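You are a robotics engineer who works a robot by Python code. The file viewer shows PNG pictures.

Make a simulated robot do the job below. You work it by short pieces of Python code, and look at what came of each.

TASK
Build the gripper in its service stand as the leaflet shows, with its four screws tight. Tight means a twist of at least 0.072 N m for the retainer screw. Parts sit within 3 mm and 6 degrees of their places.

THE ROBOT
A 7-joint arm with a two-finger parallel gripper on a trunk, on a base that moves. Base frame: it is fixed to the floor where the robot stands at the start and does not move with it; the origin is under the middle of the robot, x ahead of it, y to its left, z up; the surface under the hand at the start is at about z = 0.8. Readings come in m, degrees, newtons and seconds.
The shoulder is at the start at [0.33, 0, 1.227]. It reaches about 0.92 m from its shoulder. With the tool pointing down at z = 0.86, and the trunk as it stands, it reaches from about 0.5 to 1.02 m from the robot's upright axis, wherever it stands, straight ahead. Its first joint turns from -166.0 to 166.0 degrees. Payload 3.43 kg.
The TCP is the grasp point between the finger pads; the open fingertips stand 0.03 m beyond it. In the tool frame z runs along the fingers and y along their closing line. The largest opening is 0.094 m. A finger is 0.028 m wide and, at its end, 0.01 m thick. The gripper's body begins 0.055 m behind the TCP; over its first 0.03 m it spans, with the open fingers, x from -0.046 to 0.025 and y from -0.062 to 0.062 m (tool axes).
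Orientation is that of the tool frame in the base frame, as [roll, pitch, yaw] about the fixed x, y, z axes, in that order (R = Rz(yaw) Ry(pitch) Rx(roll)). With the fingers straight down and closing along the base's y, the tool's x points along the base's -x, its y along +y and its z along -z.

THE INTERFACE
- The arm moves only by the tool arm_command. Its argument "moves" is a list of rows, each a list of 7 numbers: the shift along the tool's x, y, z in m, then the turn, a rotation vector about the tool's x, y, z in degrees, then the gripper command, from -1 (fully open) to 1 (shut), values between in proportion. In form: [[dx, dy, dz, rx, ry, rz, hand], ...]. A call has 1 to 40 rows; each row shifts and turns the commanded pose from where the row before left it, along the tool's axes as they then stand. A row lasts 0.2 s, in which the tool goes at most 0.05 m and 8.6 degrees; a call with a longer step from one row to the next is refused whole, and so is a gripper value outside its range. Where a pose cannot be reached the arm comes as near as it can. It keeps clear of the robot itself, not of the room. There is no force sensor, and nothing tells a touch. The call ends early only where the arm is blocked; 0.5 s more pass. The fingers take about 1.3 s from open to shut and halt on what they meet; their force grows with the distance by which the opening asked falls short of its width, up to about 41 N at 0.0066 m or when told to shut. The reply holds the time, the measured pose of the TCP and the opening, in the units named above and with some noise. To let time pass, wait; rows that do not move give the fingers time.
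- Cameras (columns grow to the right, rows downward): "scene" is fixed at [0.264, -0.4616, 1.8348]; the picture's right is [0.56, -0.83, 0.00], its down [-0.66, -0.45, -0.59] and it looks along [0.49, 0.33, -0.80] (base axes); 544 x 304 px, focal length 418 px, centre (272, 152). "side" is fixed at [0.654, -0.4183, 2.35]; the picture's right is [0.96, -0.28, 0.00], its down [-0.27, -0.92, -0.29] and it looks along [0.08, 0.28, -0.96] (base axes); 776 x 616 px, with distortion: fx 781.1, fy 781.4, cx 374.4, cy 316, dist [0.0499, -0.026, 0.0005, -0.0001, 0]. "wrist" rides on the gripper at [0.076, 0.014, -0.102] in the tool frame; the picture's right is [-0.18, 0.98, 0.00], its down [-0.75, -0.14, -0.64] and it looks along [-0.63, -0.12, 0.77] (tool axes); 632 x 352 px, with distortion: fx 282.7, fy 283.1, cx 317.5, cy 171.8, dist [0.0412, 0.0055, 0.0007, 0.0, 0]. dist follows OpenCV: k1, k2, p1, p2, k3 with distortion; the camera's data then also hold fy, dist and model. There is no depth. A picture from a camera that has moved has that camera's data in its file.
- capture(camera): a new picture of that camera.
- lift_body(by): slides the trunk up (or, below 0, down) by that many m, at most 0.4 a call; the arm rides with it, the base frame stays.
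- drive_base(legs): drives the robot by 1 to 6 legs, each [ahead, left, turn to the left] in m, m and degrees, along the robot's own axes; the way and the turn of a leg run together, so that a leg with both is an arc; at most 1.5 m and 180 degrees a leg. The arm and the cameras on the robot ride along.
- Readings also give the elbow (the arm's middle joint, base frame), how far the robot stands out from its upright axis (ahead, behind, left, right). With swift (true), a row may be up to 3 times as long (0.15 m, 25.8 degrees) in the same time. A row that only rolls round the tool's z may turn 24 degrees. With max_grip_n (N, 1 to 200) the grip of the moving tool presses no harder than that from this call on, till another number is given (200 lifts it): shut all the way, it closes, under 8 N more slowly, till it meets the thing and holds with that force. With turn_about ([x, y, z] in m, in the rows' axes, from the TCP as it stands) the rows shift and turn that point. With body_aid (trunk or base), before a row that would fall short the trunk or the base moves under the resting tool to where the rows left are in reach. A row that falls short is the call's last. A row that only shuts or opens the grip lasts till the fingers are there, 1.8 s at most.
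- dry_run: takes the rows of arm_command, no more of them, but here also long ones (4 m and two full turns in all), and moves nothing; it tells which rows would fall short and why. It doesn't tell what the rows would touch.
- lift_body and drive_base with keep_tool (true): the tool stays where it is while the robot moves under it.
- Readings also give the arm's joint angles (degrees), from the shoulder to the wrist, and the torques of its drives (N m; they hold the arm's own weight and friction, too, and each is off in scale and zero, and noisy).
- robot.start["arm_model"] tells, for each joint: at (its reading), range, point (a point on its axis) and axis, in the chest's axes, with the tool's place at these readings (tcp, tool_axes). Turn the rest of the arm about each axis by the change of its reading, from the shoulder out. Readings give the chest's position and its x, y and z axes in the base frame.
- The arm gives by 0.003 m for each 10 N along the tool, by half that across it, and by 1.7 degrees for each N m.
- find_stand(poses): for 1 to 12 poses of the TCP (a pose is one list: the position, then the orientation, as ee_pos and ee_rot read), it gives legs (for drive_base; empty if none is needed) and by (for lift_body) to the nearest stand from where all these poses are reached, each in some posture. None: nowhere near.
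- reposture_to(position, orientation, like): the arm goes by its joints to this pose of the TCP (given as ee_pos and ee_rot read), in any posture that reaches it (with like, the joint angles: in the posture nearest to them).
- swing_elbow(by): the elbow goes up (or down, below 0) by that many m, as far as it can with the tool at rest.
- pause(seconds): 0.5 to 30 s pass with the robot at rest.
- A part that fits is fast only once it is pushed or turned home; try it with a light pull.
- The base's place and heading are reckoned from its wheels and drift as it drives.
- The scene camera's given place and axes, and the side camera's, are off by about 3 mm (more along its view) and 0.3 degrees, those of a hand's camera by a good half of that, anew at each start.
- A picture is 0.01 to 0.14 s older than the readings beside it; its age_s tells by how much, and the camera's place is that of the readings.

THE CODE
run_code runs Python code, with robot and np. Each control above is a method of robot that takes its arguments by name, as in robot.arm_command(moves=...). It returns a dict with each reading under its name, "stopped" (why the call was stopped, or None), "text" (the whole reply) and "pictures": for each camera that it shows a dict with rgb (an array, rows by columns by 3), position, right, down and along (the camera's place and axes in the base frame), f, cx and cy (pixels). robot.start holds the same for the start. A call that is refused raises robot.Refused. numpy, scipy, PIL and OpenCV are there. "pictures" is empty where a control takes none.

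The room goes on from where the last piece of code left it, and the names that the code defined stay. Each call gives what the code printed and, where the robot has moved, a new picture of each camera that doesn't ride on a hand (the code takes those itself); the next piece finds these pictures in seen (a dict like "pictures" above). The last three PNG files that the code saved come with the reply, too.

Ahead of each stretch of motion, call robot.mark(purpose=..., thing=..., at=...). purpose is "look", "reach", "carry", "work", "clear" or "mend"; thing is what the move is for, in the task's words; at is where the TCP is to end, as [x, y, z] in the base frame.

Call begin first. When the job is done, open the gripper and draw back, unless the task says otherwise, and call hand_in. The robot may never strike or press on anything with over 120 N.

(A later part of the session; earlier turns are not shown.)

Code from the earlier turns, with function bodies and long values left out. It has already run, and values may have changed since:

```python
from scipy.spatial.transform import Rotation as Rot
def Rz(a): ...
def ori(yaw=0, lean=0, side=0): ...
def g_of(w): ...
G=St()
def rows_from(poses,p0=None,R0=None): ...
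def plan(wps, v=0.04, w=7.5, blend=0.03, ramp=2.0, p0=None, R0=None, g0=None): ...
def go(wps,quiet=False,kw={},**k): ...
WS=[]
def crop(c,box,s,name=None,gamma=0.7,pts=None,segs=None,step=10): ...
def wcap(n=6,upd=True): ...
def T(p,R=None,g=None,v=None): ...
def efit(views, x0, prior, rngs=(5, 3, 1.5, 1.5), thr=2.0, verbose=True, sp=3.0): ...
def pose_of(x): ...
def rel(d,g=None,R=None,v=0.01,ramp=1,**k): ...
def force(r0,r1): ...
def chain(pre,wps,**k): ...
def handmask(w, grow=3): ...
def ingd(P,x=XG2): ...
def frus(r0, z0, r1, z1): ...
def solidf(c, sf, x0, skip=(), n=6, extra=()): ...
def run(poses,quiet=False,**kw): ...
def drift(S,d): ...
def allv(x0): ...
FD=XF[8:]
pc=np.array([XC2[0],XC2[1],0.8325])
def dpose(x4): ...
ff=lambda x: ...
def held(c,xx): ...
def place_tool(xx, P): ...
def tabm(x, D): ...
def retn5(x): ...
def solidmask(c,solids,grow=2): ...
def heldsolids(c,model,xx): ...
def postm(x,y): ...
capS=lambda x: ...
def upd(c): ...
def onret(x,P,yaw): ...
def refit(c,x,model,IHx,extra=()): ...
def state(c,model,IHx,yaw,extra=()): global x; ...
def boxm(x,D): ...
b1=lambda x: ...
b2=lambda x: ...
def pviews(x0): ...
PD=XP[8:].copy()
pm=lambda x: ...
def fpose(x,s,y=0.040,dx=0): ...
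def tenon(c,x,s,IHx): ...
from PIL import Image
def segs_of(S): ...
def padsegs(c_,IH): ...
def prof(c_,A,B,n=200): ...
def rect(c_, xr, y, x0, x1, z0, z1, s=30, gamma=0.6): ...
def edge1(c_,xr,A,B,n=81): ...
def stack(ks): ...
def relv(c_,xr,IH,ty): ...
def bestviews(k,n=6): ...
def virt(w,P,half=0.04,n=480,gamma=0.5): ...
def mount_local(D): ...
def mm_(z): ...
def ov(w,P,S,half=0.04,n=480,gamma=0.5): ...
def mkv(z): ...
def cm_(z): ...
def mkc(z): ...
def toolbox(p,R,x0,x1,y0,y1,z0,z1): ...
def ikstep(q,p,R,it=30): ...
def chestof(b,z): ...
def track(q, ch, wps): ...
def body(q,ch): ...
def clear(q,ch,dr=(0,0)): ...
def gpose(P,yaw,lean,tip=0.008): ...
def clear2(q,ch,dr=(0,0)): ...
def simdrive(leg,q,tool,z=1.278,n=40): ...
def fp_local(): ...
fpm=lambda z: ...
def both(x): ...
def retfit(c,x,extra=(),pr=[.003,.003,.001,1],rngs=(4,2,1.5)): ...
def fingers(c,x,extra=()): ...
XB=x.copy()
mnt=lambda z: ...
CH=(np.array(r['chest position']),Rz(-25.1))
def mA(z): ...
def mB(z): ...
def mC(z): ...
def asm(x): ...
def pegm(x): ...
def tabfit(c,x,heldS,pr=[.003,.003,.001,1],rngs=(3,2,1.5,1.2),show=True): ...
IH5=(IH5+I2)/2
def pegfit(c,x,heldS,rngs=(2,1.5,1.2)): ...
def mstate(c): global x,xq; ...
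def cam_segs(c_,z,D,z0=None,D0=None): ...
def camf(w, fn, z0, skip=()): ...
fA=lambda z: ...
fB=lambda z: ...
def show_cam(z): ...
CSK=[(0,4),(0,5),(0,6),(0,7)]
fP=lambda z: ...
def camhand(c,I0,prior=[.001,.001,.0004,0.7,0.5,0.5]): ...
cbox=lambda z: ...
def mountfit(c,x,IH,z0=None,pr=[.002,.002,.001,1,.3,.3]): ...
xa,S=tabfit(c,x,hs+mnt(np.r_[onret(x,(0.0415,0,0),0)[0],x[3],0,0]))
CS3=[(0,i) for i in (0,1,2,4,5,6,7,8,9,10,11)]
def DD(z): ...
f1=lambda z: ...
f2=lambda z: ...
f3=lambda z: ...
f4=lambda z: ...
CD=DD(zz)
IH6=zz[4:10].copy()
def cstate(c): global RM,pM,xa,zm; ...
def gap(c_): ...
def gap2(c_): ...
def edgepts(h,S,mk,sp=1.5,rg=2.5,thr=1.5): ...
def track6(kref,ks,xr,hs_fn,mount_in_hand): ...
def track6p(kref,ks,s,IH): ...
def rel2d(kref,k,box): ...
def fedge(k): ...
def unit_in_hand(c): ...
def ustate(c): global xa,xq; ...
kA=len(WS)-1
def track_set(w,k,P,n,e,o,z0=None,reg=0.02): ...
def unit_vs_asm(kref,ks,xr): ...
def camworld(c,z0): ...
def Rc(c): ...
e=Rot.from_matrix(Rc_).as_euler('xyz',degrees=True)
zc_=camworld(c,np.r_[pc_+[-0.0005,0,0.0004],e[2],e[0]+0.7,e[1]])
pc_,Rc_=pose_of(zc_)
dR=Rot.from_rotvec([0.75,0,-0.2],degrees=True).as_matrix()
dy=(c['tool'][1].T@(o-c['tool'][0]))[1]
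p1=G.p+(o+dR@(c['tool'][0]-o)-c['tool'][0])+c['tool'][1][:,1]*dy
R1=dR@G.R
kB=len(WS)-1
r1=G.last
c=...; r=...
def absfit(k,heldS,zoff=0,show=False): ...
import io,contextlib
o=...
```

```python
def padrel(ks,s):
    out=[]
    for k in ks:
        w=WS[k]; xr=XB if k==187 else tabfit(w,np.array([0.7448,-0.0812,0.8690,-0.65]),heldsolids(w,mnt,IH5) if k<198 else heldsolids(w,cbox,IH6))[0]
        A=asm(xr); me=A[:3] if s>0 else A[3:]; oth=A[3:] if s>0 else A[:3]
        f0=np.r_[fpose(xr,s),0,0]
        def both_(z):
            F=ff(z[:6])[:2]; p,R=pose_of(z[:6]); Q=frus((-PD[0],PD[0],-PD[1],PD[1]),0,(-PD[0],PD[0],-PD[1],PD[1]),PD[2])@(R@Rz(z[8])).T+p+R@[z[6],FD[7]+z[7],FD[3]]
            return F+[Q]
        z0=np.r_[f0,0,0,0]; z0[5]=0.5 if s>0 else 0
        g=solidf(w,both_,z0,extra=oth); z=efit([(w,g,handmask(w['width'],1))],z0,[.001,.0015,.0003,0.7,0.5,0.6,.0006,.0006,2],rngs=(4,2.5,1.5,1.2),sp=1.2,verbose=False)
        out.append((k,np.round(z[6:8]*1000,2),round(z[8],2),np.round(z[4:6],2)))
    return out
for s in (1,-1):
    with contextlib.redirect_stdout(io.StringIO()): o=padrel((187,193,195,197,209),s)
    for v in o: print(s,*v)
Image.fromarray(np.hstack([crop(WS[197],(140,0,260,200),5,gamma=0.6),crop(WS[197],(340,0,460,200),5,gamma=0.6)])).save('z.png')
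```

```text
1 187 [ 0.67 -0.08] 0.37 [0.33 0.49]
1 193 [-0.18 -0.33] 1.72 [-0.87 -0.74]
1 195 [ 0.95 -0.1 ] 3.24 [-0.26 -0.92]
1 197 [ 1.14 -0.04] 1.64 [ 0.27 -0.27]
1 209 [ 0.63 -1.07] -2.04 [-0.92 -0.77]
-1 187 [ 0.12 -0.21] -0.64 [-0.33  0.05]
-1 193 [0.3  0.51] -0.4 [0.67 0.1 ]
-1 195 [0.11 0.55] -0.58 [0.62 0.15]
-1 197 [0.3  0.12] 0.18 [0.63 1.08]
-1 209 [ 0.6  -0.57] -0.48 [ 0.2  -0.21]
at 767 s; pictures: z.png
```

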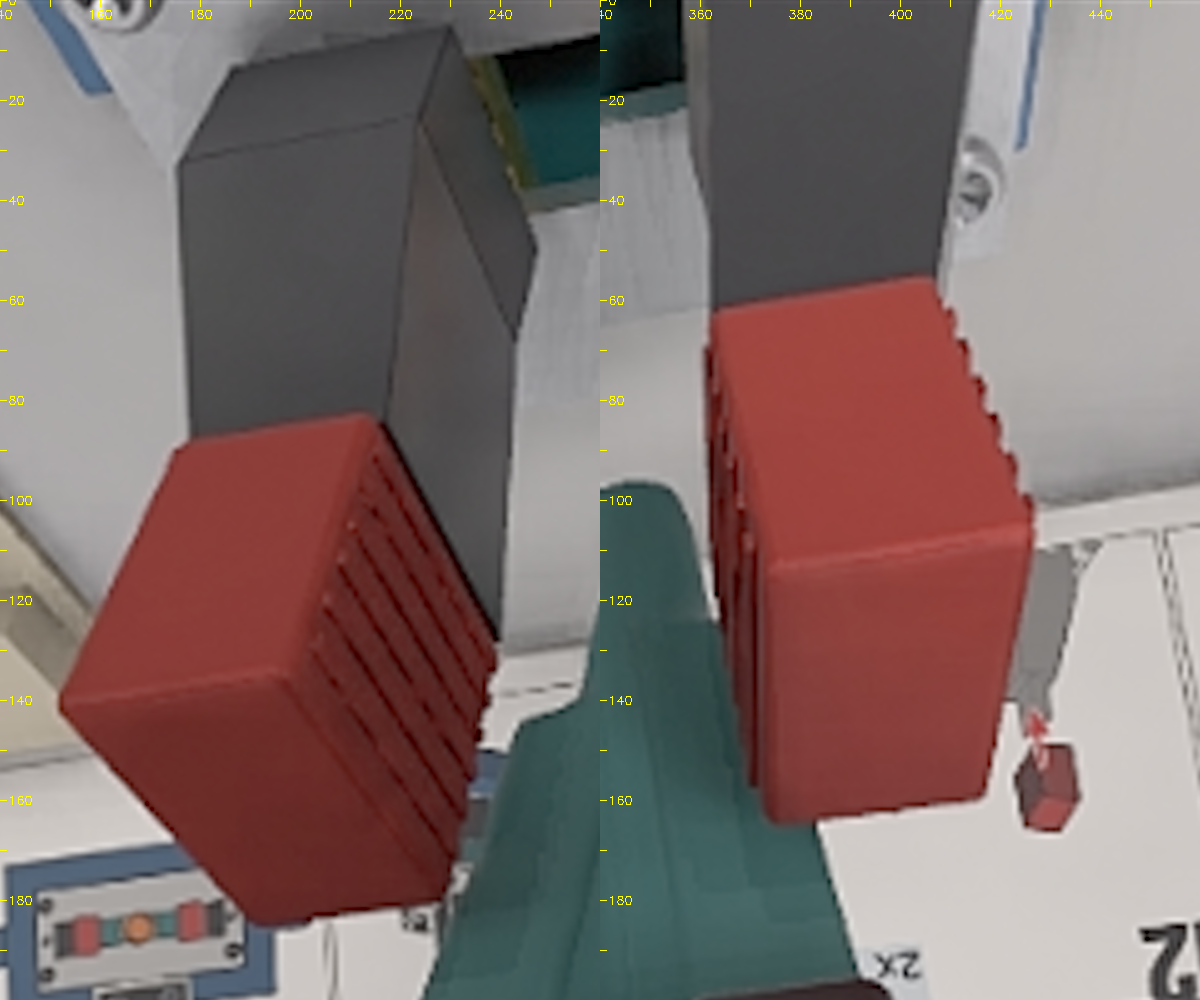

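```python
XR=np.array([0.7448,-0.0813,0.8690,-0.6]); W=0.037; SD=17
def pushpose(xr,back=0.0,xin=0.0060,zc=0.0169):
    R=ori(-90+xr[3],0,-SD); tip=onret(xr,(0.0412+xin,0,zc),0)[0]-R[:,2]*back
    return tip-R@[0,W/2,0.030],R
hvP=pushpose(XR,0.064); fin=pushpose(XR); print(hvP[0],fin[0],fin[1][:,2],fin[1][:,1])
G.off=np.array([0,0,-0.0003]); G.Roff=Rot.from_rotvec([-0.1,0.05,-0.15],degrees=True).as_matrix()
pS=np.r_[G.p[:2],G.p[2]-0.0045]; g68=g_of(0.068)
pre=[((G.p+pS)/2,G.R.copy(),1),(pS,G.R.copy(),1),(pS,G.R.copy(),1),(pS,G.R.copy(),g68)]
tail=[(pS+[0.004,0,0.05],None,g68,0.03),T([0.795,-0.081,1.01],ori(-45,6,-8),g_of(0.05)),T(hvP[0]-hvP[1][:,2]*0.018,ori(-85,0,-SD),g_of(W)),T(hvP[0],hvP[1],g_of(W),0.015)]
ps=chain(pre,tail,w=8.2)
o=track(np.array(G.last['joint angles']),CH,[(p[0],p[1]) for p in ps]+[fin])
def fingerpts(p,R,w):
    P=[]
    for s in (1,-1):
        for zt,th in ((0.03,0.010),(0.015,0.010),(0.008,0.02),(-0.015,0.02),(-0.04,0.022),(-0.055,0.022)):
            for xx in np.linspace(-0.014,0.014,5):
                for t in (0,th/2,th): P.append((xx,s*(w/2+t),zt))
    for xx in np.linspace(-0.025,0.025,6):
        for yy in np.linspace(-0.062,0.062,13): P.append((xx,yy,-0.055))
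    for yy in (-0.018,0,0.018): P.append((-0.046,yy,-0.055))
    return np.array(P)@R.T+p
def boxdist(P,lo,hi): return np.linalg.norm(np.maximum(0,np.maximum(np.array(lo)-P,P-np.array(hi))),axis=1).min()
def asmclear(p,R,w,xr=XR):
    P=(fingerpts(p,R,w)-xr[:3])@Rz(xr[3])*1000
    return dict(padL=boxdist(P,(-11,24,0),(13,51,87.5)),padR=boxdist(P,(-11,-51,0),(11,-24,87.5)),cap=boxdist(P,(-9,-9,0),(9,9,16)),cam=boxdist(P,(30.2,-29,42),(52.2,29,65.5)))
w_of=lambda g:np.interp(g,[g_of(0.08),g_of(0.01)],[0.08,0.01])
for k in list(range(4,len(ps)))+[len(ps)]:
    p_=(ps+[fin+(g_of(W),)])[k]; print(p_[0].round(3),o[k][0].round().astype(int),clear(o[k][0],CH)[16:],{a:int(b) for a,b in asmclear(p_[0],p_[1],w_of(p_[2])).items()})
for b in (0.05,0.04,0.03,0.02,0.01): print(b,{a:round(float(v),1) for a,v in asmclear(*pushpose(XR,b),W).items()})
print(robot.dry_run(moves=rows_from(ps+plan([fin],p0=ps[-1][0],R0=ps[-1][1],g0=ps[-1][2])))['text'])
```

```text
[ 0.8018 -0.0819  0.9812] [ 0.7831 -0.0817  0.92  ] [-0.2924  0.0031 -0.9563] [ 0.9563 -0.01   -0.2924]
[ 0.782 -0.081  0.957] [-115   72   87   81  -75  -79   10] leaf 150 hand   az    9 {'padL': 12, 'padR': 13, 'cap': 50, 'cam': 4}
[ 0.784 -0.081  0.978] [-115   74   86   82  -76  -80   10] leaf 159 hand   az    8 {'padL': 16, 'padR': 17, 'cap': 69, 'cam': 11}
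[ 0.786 -0.081  0.995] [-114   75   85   82  -78  -82   12] leaf 165 hand   az    8 {'padL': 22, 'padR': 21, 'cap': 85, 'cam': 28}
[ 0.788 -0.081  1.002] [-113   76   85   79  -81  -84   21] leaf 163 hand   az   10 {'padL': 29, 'padR': 21, 'cap': 90, 'cam': 34}
[ 0.789 -0.081  1.003] [-111   77   85   76  -83  -86   30] leaf 159 hand   az   11 {'padL': 34, 'padR': 20, 'cap': 91, 'cam': 35}
[ 0.791 -0.081  1.005] [-109   77   85   73  -85  -88   39] leaf 155 hand   az   12 {'padL': 38, 'padR': 21, 'cap': 93, 'cam': 36}
[ 0.793 -0.081  1.007] [-108   78   85   70  -86  -90   47] leaf 148 hand   az   13 {'padL': 42, 'padR': 23, 'cap': 94, 'cam': 38}
[ 0.794 -0.081  1.008] [-106   79   86   67  -87  -92   56] leaf 141 hand   az   14 {'padL': 46, 'padR': 25, 'cap': 96, 'cam': 39}
[ 0.796 -0.081  1.008] [-104   80   86   64  -88  -94   64] leaf 133 hand   az   15 {'padL': 42, 'padR': 27, 'cap': 97, 'cam': 39}
[ 0.798 -0.081  1.006] [-101   81   88   61  -87  -96   71] leaf 125 hand   az   15 {'padL': 38, 'padR': 28, 'cap': 96, 'cam': 38}
[ 0.801 -0.081  1.004] [-99  81  89  59 -87 -98  79] leaf 118 hand   az   15 {'padL': 35, 'padR': 28, 'cap': 95, 'cam': 37}
[ 0.803 -0.082  1.002] [-97  82  90  57 -86 -99  86] leaf 112 hand   az   14 {'padL': 32, 'padR': 28, 'cap': 94, 'cam': 36}
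[ 0.805 -0.082  0.999] [ -95   83   92   56  -85 -100   93] leaf 108 hand   az   14 {'padL': 29, 'padR': 27, 'cap': 93, 'cam': 34}
[ 0.805 -0.082  0.993] [ -94   83   93   55  -84 -100   99] leaf 104 hand   az   13 {'padL': 22, 'padR': 22, 'cap': 87, 'cam': 28}
[ 0.803 -0.082  0.984] [-94  83  94  56 -83 -99 102] leaf 103 hand   az   12 {'padL': 15, 'padR': 16, 'cap': 79, 'cam': 21}
[ 0.802 -0.082  0.981] [-94  83  94  56 -82 -99 103] leaf 102 hand   az   12 {'padL': 13, 'padR': 14, 'cap': 75, 'cam': 18}
[ 0.783 -0.082  0.92 ] [-96  78  97  57 -80 -94 103] leaf  88 hand   az   12 {'padL': 10, 'padR': 9, 'cap': 12, 'cam': 4}
0.05 {'padL': 10.7, 'padR': 11.6, 'cap': 62.0, 'cam': 9.6}
0.04 {'padL': 10.0, 'padR': 10.4, 'cap': 52.0, 'cam': 6.7}
0.03 {'padL': 10.0, 'padR': 10.0, 'cap': 42.0, 'cam': 3.8}
0.02 {'padL': 10.0, 'padR': 10.0, 'cap': 32.0, 'cam': 5.2}
0.01 {'padL': 10.0, 'padR': 10.0, 'cap': 22.0, 'cam': 2.6}
every row is in reach
at 767 s; pictures: scene, side
```

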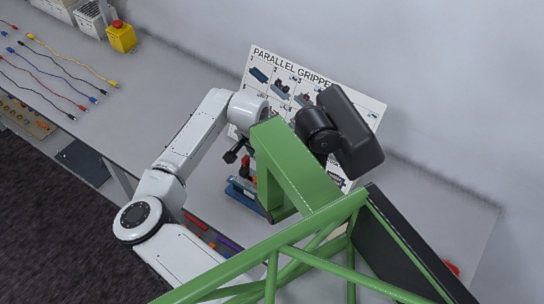

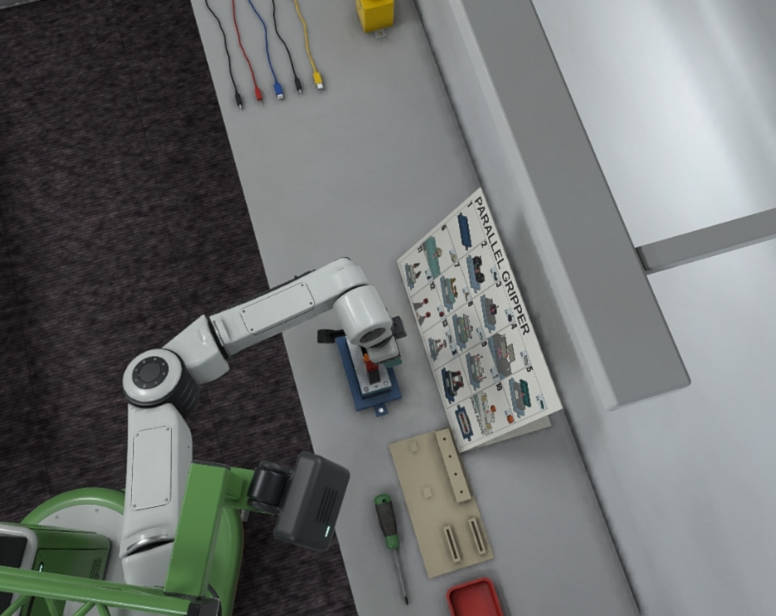

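```python
robot.mark(purpose='mend',thing='camera mount',at=list(fin[0]))
r=run(ps[:3],quiet=True); print(force(r1,r))
r=run(ps[3:],max_grip_n=200)
c=wcap(8)
def allfit(c,xr):
    m0=np.r_[onret(xr,(0.0412,0,0),0)[0],xr[3],0,0]; c0=np.r_[onret(xr,(0.0412,0,0.0423),0)[0],xr[3],0,0]
    U=mnt(m0)+cbox(c0); hm=handmask(c['width'],1)
    g2=solidf(c,asm,xr,extra=U)
    x1=efit([(c,retn5,hm*solidmask(c,asm(xr)+U,2)*solidmask(c,capS(xr),1)),(c,g2,hm)],xr,[.002,.002,.001,0.7],rngs=(5,3,1.5,1.2),sp=1.5,thr=1.5)
    x2=efit([(c,retn5,hm*solidmask(c,asm(x1)+U,2)*solidmask(c,capS(x1),1))],x1,[.001,.001,.0002,0.5],rngs=(2,1.5,1.2),sp=1.2,thr=1.5)
    m0=np.r_[onret(x2,(0.0412,0,0),0)[0],x2[3],0,0]; c0=np.r_[onret(x2,(0.0412,0,0.0423),0)[0],x2[3],0,0]
    gc=camf(c,fP,c0,CSK); zc=efit([(c,gc,hm*solidmask(c,asm(x2),2))],c0,[.001,.001,.0002,1,.3,.3],rngs=(3,2,1.5,1.2),sp=1.2,thr=1.5)
    print('camera in ret',np.round(ingd(zc[:3],x2)*1000,2),np.round(zc[3]-x2[3],2))
    gm=solidf(c,mnt,m0,extra=cbox(c0))
    return x2,zc,list(retn5(x2))+list(g2(x2))+list(gc(zc))+list(gm(m0))
XR,zc2,S=allfit(c,XR)
def tipseg(c,w): 
    p,R=c['tool']; return [(p+R@[-0.014,w/2,0.03],p+R@[0.014,w/2,0.03]),(p+R@[0.014,w/2,0.03],p+R@[0.014,w/2,0.0]),(p+R@[-0.014,-w/2,0.03],p+R@[0.014,-w/2,0.03]),(p+R@[0.014,-w/2,0.03],p+R@[0.014,-w/2,0.0])]
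Image.fromarray(np.clip(c['rgb'],0,255).astype(np.uint8)).resize((1264,704),Image.LANCZOS).save('w.png')
Image.fromarray(crop(c,(190,0,400,190),6,segs=S+tipseg(c,c['width']),gamma=0.7)).save('z.png')
```

```text
[0.7 1.3 0.9]
t 772.3 pos [ 0.8006 -0.082   0.9799] err mm [-1.2 -0.1 -1. ] rot err [-0.1   0.15  0.25] w 0.0374 stop None
   q [-94.3, 82.0, 93.4, 56.7, -81.6, -99.6, 102.6] tq [1.28, 18.35, -7.05, 1.53, -0.67, -0.44, 0.1]
pic 226 tool [ 0.8017 -0.0815  0.98  ] cmd-true mm [ 0.1 -0.4  0.9] deg [ 0.15 -0.09 -0.2 ] ori [-13.6   13.34 -89.85]
fit [ 0.7446 -0.0799  0.8703 -0.2797] 
  sd [0.0001 0.     0.0001 0.0773] n [66, 321] med [0.17, 0.24]
fit [ 0.7447 -0.0789  0.8702 -0.1961] 
  sd [0.0001 0.0001 0.0002 0.1317] n [94] med [0.15]
fit [ 0.7852 -0.0811  0.9119 -1.0379  0.3486  0.0063] 
  sd [0.0001 0.0001 0.0001 0.0844 0.1191 0.1077] n [265] med [0.1]
camera in ret [40.48 -2.12 41.69] -0.84
at 772 s; pictures: scene, side, w.png, z.png
```

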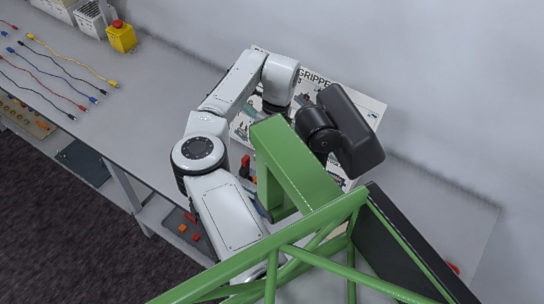

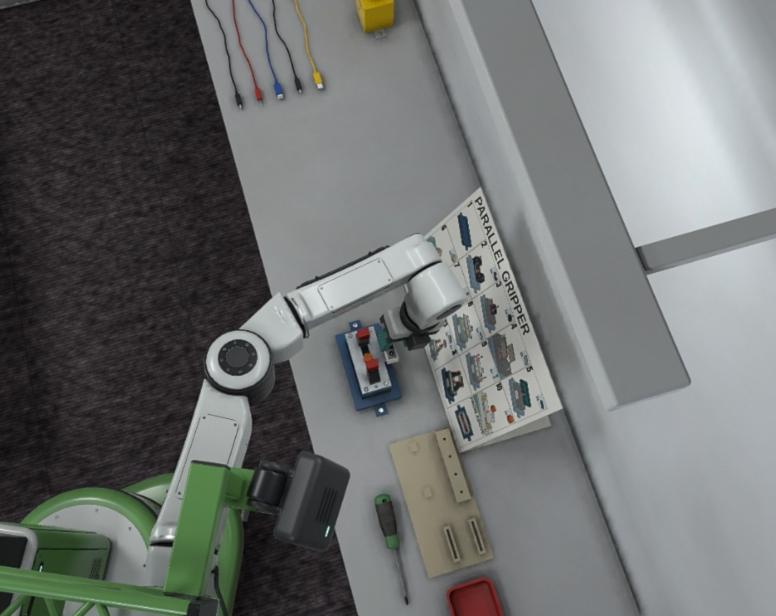

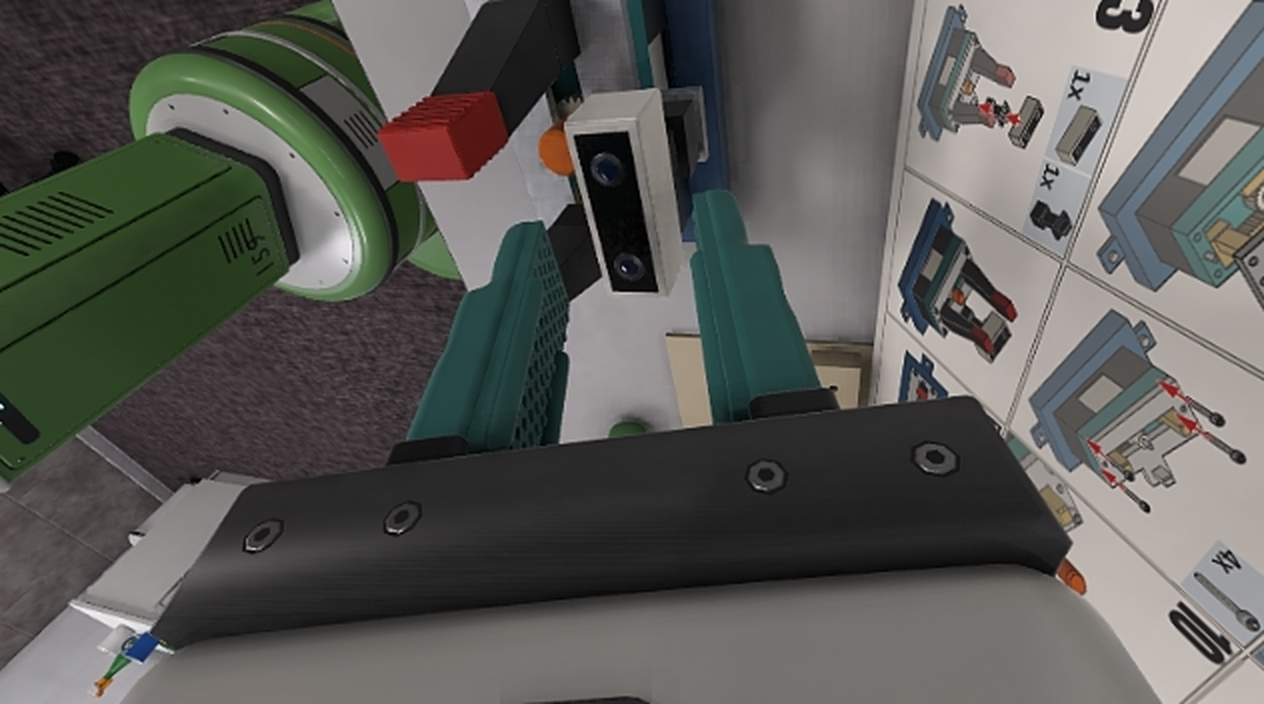

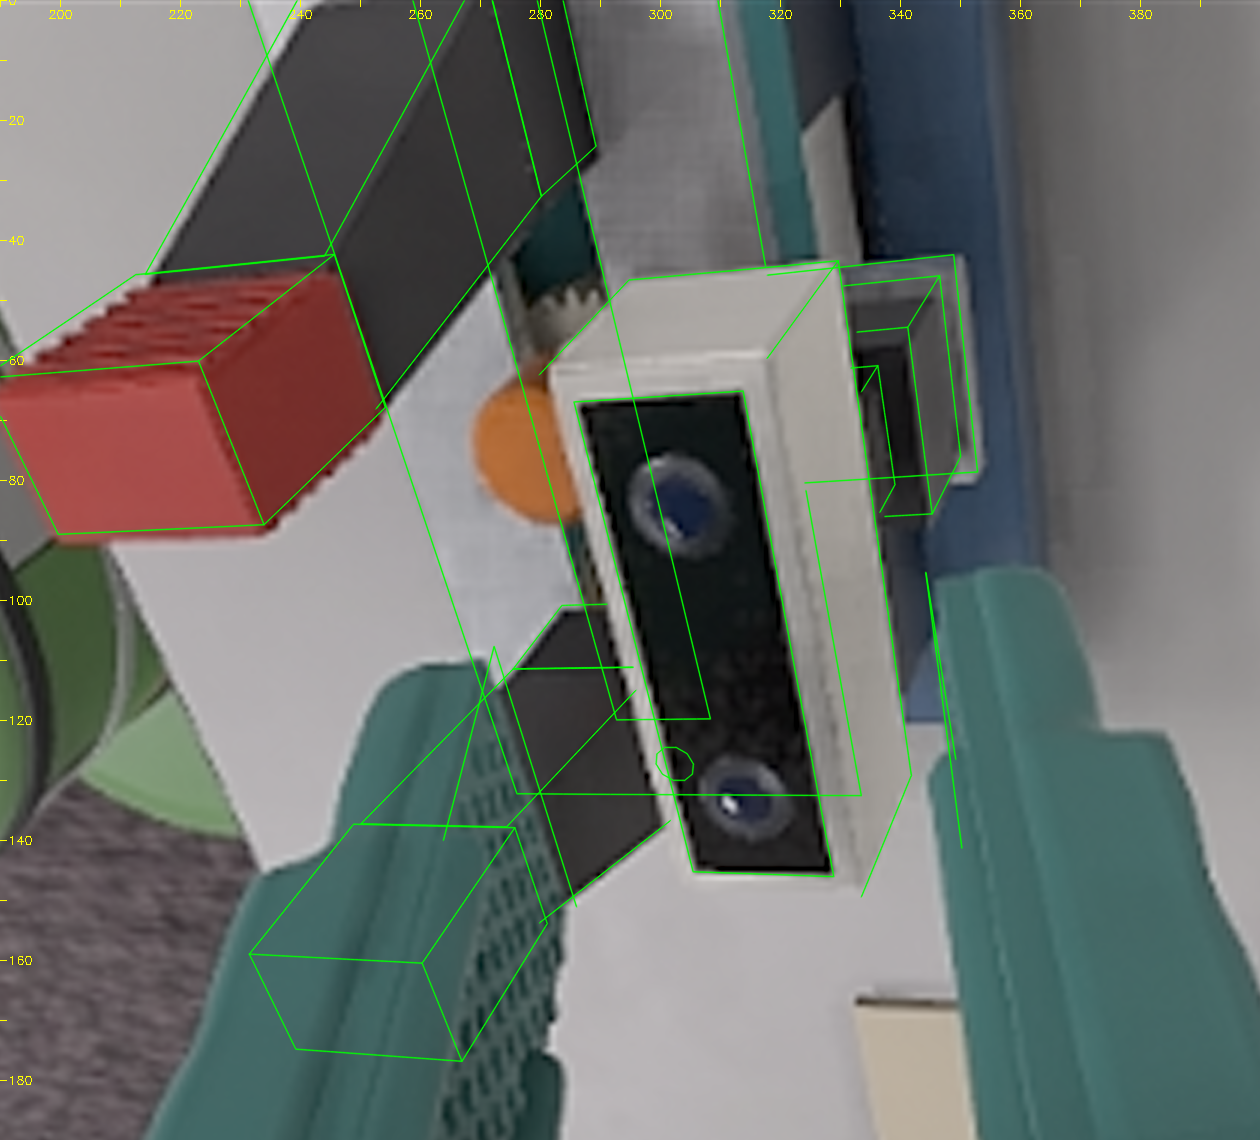

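```python
XR=np.r_[zc2[:3]-Rz(-0.6)@[0.0410,0,0.0423],-0.8]; W=0.0374
p,R=pushpose(XR,0.0055,xin=0.0055); print(p)
r0=G.last
r=go([T(p-R[:,2]*0.03,R,None,0.015),T(p,R,None,0.01)],ramp=1.5,quiet=True); print(force(r0,r))
c=wcap(8)
def unitfit(c,XR):
    hm=handmask(c['width'],0)*solidmask(c,asm(XR),2); z0=np.r_[onret(XR,(0.0410,0,0),0)[0],XR[3],0,0]
    up_=lambda z:np.r_[pose_of(z)[0]+pose_of(z)[1]@[0,0,0.0423],z[3:6]]
    gc=camf(c,lambda z:(up_(z),CD),z0,CSK); gm=solidf(c,mnt,z0,extra=cbox(up_(z0)))
    z=efit([(c,gc,hm),(c,gm,hm)],z0,[.0015,.0015,.0008,1,.3,.3],rngs=(4,2,1.5,1.2),sp=1.2,thr=1.5)
    p,R=c['tool']; tip=p+R@[0,c['width']/2,0.03]; print('tip inner edge rel. mount base mm',np.round(pose_of(z)[1].T@(tip-z[:3])*1000,2))
    return z,list(gc(z))+list(gm(z))
zu,S=unitfit(c,XR)
Image.fromarray(np.hstack([crop(c,(290,50,390,160),8,gamma=0.6),crop(c,(290,50,390,160),8,segs=S+tipseg(c,c['width']),gamma=0.6)])).save('z.png')
Image.fromarray(np.clip(c['rgb'],0,255).astype(np.uint8)).resize((1264,704),Image.LANCZOS).save('w.png')
```

```text
[ 0.7834 -0.0813  0.9259]
[-0.6  0.4 -0. ]
pic 227 tool [ 0.7838 -0.084   0.9272] cmd-true mm [-0.3  2.4 -0.4] deg [0.21 0.23 0.06] ori [-13.04  13.2  -90.36]
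fit [ 0.7855 -0.0831  0.8695 -0.9825  0.0572 -0.0071] 
  sd [0.0001 0.0001 0.0001 0.0527 0.0493 0.0522] n [332, 58] med [0.11, 0.22]
tip inner edge rel. mount base mm [ 7.69 -1.   23.59]
at 774 s; pictures: scene, side, z.png, w.png
```

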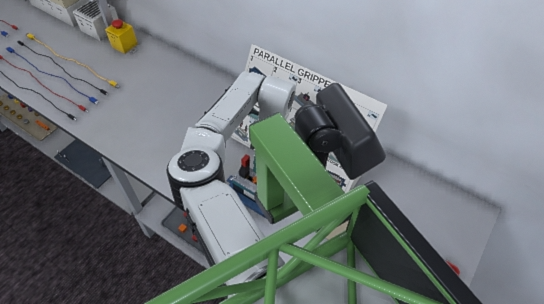

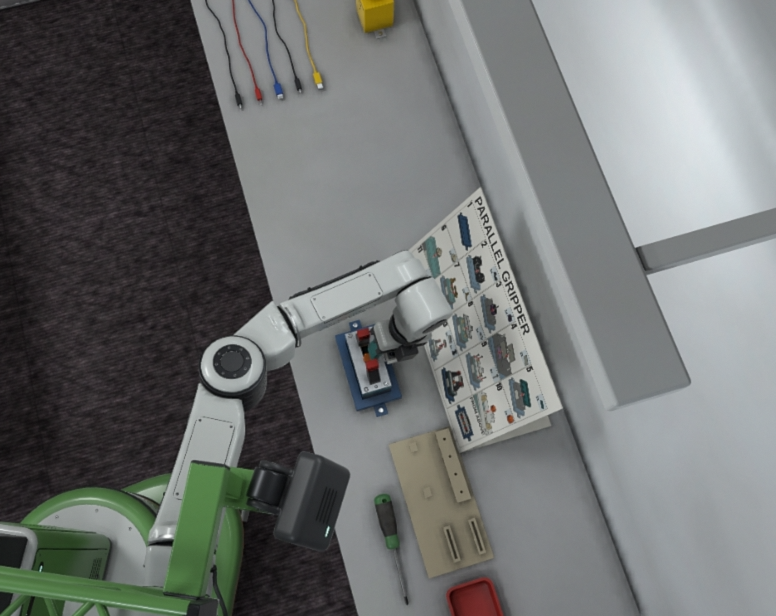

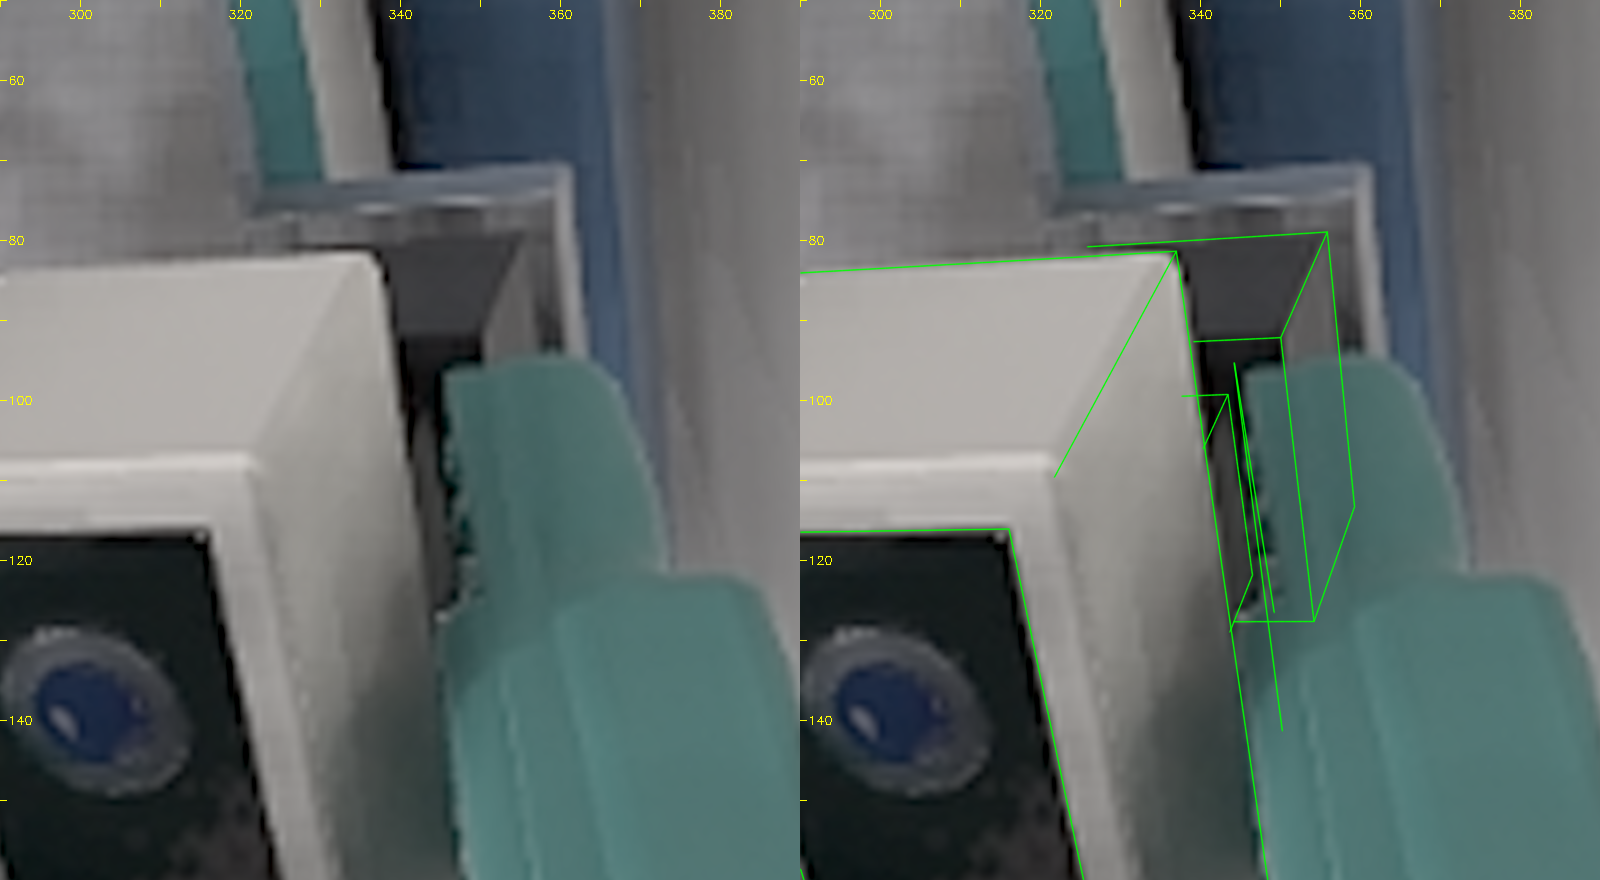

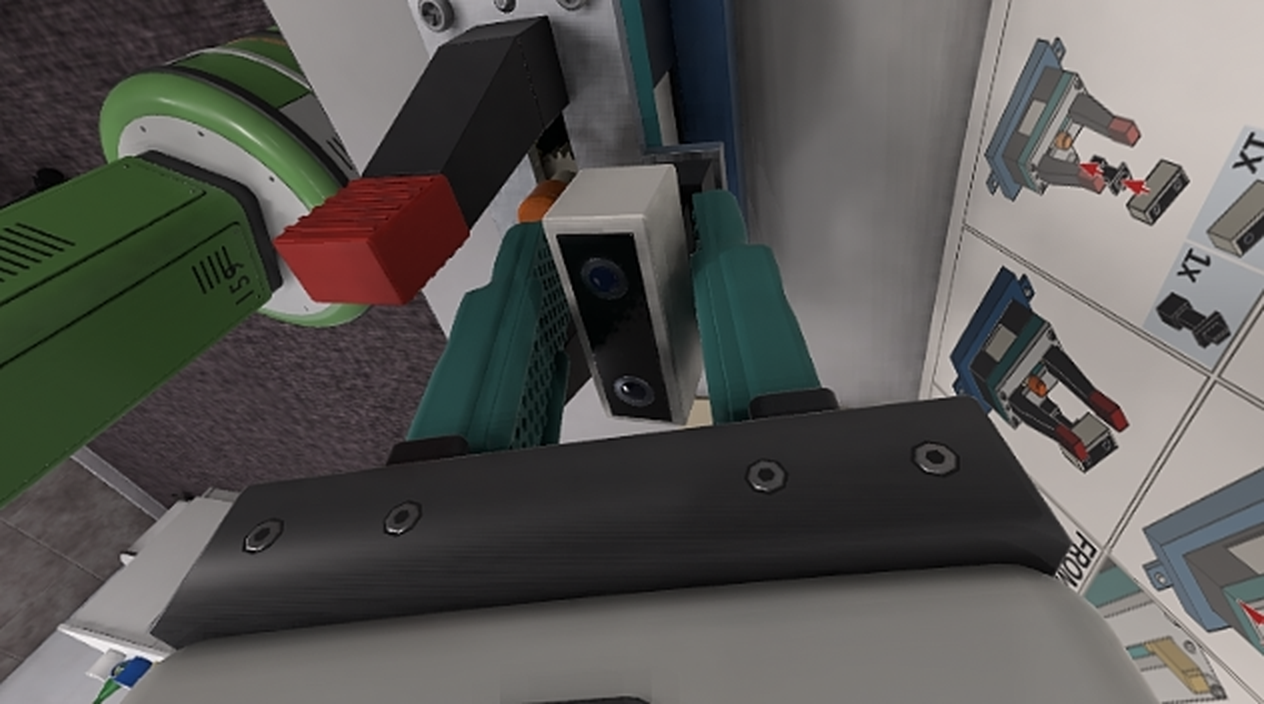

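```python
robot.mark(purpose='work',thing='camera mount',at=[0.7816,-0.0826,0.9205])
r0=G.last; p0=G.p.copy()
r=go([(p0+[-0.002,0.0006,-0.0062],None,None,0.004),(p0+[-0.002,0.0006,-0.0095],None,None,0.004)],ramp=1,quiet=True,blend=0); print(force(r0,r))
c=wcap(6,upd=False); zu,S=unitfit(c,XR); a=crop(c,(290,50,390,160),6,gamma=0.6)
r=rel([0,0,-0.0035],v=0.004,quiet=True); print(force(r0,r),r['width'])
c=wcap(6,upd=False); zu,S=unitfit(c,XR); b=crop(c,(290,50,390,160),6,gamma=0.6)
Image.fromarray(np.hstack([crop(WS[227],(290,50,390,160),6,gamma=0.6),a,b])).save('z.png')
```

```text
[-0.1 -0.1  6. ]
pic 228 tool [ 0.7819 -0.0826  0.9208] cmd-true mm [-0.4  1.5 -3.5] deg [ 0.21  0.26 -0.01] ori [-13.03  13.17 -90.3 ]
fit [ 0.7854 -0.083   0.8689 -1.2489 -0.0474  0.0338] 
  sd [0.0001 0.0001 0.0002 0.0591 0.0469 0.0655] n [278, 47] med [0.1, 0.14]
tip inner edge rel. mount base mm [ 5.67  0.38 17.82]
[ 1.7 -0.8 12.4] 0.0371
pic 229 tool [ 0.7825 -0.0828  0.9198] cmd-true mm [-1.   1.7 -6. ] deg [0.21 0.52 0.08] ori [-12.81  12.98 -90.4 ]
fit [ 0.7859 -0.0832  0.8685 -1.3371 -0.0607  0.159 ] 
  sd [0.0001 0.0001 0.0002 0.0581 0.048  0.0641] n [275, 53] med [0.12, 0.15]
tip inner edge rel. mount base mm [ 5.85  0.29 17.29]
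at 776 s; pictures: scene, side, z.png
```

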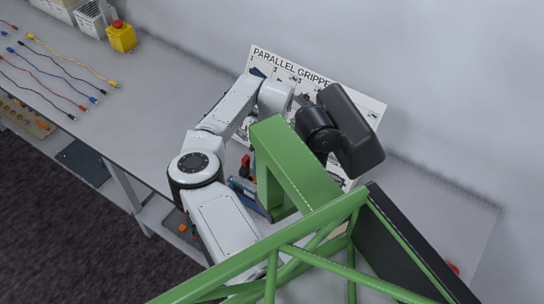

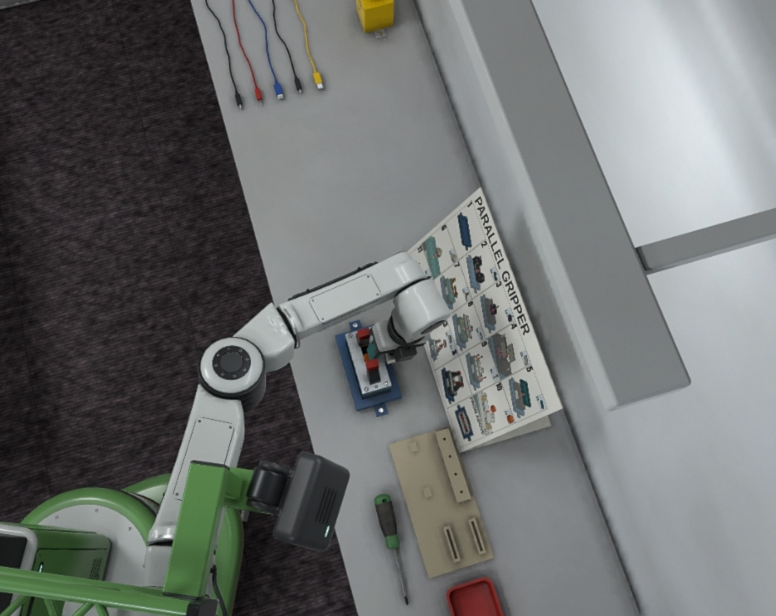

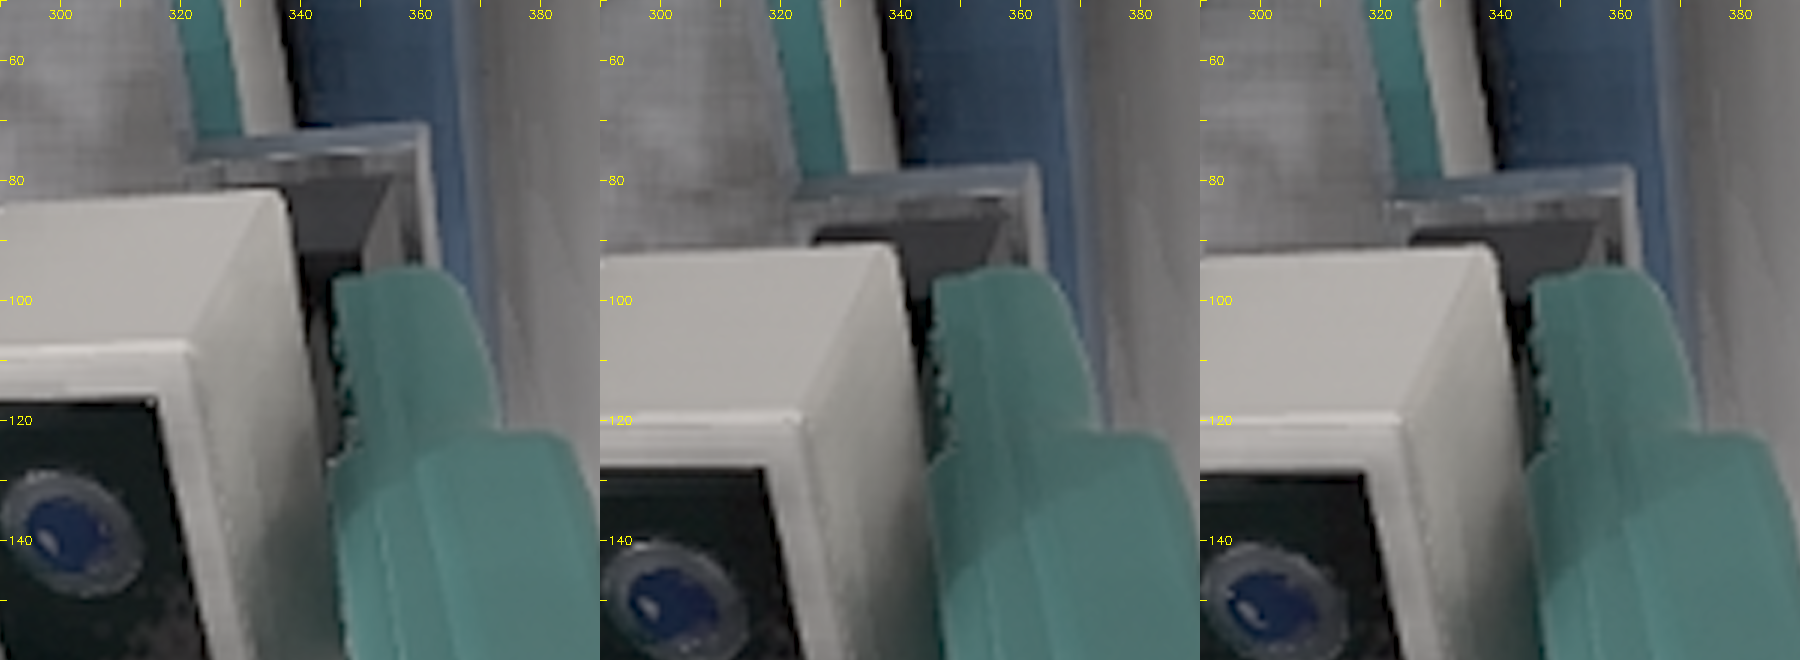

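```python
r=rel([0,0,-0.0017],v=0.004,quiet=True); print(force(r0,r),r['width'])
c=wcap(6,upd=False)
def unit_on_tab(k):
    w=WS[k]
    with contextlib.redirect_stdout(io.StringIO()):
        z,S=unitfit(w,XR); xr=np.r_[z[:3]-Rz(-0.7)@[0.0412,0,0],-0.7]
        U=mnt(z)+cbox(np.r_[z[:3]+[0,0,0.0423],z[3:]]); mk=handmask(w['width'],1)*solidmask(w,U,1)*solidmask(w,asm(xr),2)*solidmask(w,capS(xr),1)
        xr=efit([(w,retn5,mk)],xr,[.001,.001,.00003,0.7],rngs=(2.5,1.5,1.2),sp=1.0,thr=1.5)
    print(k,'mount in ret',np.round(ingd(z[:3],xr)*1000,2),np.round([z[3]-xr[3],z[4],z[5]],2)); return xr,z
for k in range(226,len(WS)): xr_,z_=unit_on_tab(k)
Image.fromarray(crop(c,(290,50,390,160),8,segs=retn5(xr_),gamma=0.6)).save('z.png')
```

```text
[ 3.2 -0.1 14.2] 0.0371
pic 230 tool [ 0.7831 -0.0826  0.9187] cmd-true mm [-1.6  1.5 -6.7] deg [0.22 0.63 0.15] ori [-12.73  12.89 -90.48]
226 mount in ret [41.02 -0.61  0.  ] [-0.36  0.16 -0.06]
227 mount in ret [41.04 -0.04  0.  ] [-0.11  0.06 -0.01]
228 mount in ret [41.1  -0.15 -0.01] [-0.62 -0.05  0.03]
229 mount in ret [40.97 -0.23 -0.  ] [-0.74 -0.06  0.16]
230 mount in ret [39.4   0.26  0.01] [ 1.94 -0.34  0.05]
at 776 s; pictures: scene, side, z.png
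```

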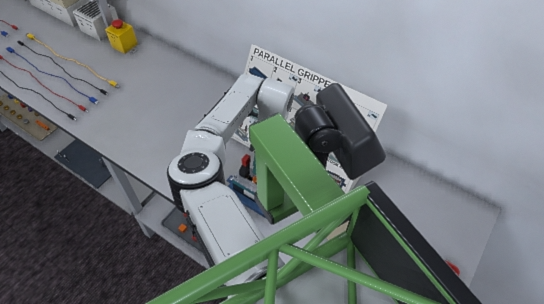

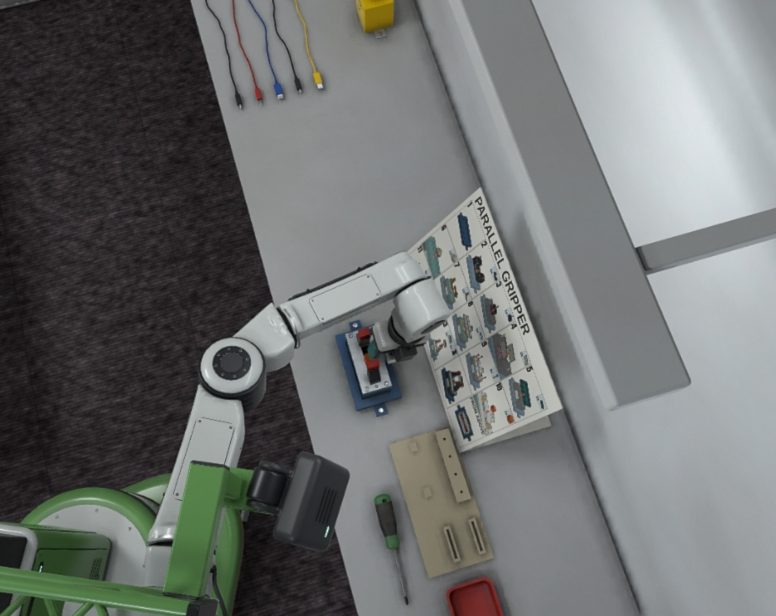

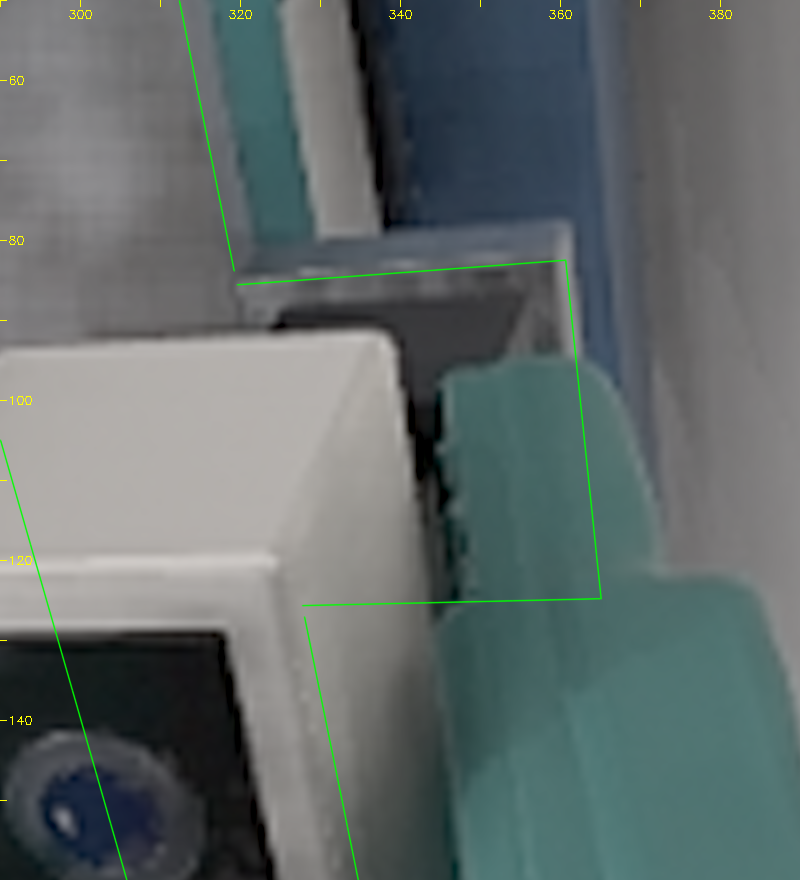

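```python
robot.mark(purpose='work',thing='camera',at=[0.7853,-0.0828,0.947])
zu,S=unitfit(WS[228],XR); upd(WS[227]); G.off[1]=0.0017
pc_=np.array([0.7853,-0.0828,0.8692]); Rg=ori(-91.1); pg=pc_+[0,0,0.078]
p0=G.p.copy(); pa=p0+[0.0003,0,0.008]
wps=[(pa,None,None,0.008),(pa-G.R[:,2]*0.024,None,None,0.015),T(pg,Rg,g_of(0.032),0.012)]
ps=plan(wps,ramp=1,w=6)
for p_ in ps: print((p_[0]-G.off).round(4),{a:round(float(b),1) for a,b in asmclear(p_[0]-G.off,p_[1],w_of(p_[2]),np.r_[pc_-[0.0412,-0.0005,0],-0.8]).items()})
r=run(ps,quiet=True)
c=wcap(8); zu,S=unitfit(c,np.r_[pc_-[0.041,-0.0005,0],-0.8]); o=zu[:3]+[0,0,0.054]; print('camera centre in tool',c['tool'][1].T@(o-c['tool'][0])*1000)
Image.fromarray(crop(c,(230,20,400,230),5,segs=S,gamma=0.7)).save('z.png')
```

```text
fit [ 0.7854 -0.083   0.8689 -1.2489 -0.0474  0.0338] 
  sd [0.0001 0.0001 0.0002 0.0591 0.0469 0.0655] n [278, 47] med [0.1, 0.14]
tip inner edge rel. mount base mm [ 5.67  0.38 17.82]
[ 0.782  -0.0828  0.9161] {'padL': 9.8, 'padR': 10.1, 'cap': 8.0, 'cam': 5.7}
[ 0.7842 -0.0828  0.9263] {'padL': 9.8, 'padR': 10.1, 'cap': 18.4, 'cam': 3.2}
[ 0.7868 -0.0829  0.9366] {'padL': 9.8, 'padR': 10.1, 'cap': 29.0, 'cam': 3.8}
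[ 0.788  -0.0829  0.9432] {'padL': 9.8, 'padR': 10.2, 'cap': 34.7, 'cam': 2.5}
[ 0.7871 -0.0829  0.9454] {'padL': 9.8, 'padR': 10.2, 'cap': 34.5, 'cam': 3.5}
[ 0.7859 -0.0828  0.9466] {'padL': 9.8, 'padR': 10.2, 'cap': 33.1, 'cam': 4.4}
[ 0.7853 -0.0828  0.9472] {'padL': 9.7, 'padR': 10.3, 'cap': 32.6, 'cam': 4.8}
pic 231 tool [ 0.7867 -0.0836  0.9465] cmd-true mm [-1.7  2.5  0.2] deg [-0.04  0.07  0.06] ori [  0.06   0.32 -91.1 ]
fit [ 0.787  -0.0825  0.8689 -1.4569  0.1836 -0.2802] 
  sd [0.0001 0.0001 0.0001 0.0607 0.1009 0.0547] n [334, 32] med [0.25, 0.2]
tip inner edge rel. mount base mm [16.01 -0.81 47.53]
camera centre in tool [ 1.0891  0.3611 23.6518]
at 778 s; pictures: scene, side, z.png
```

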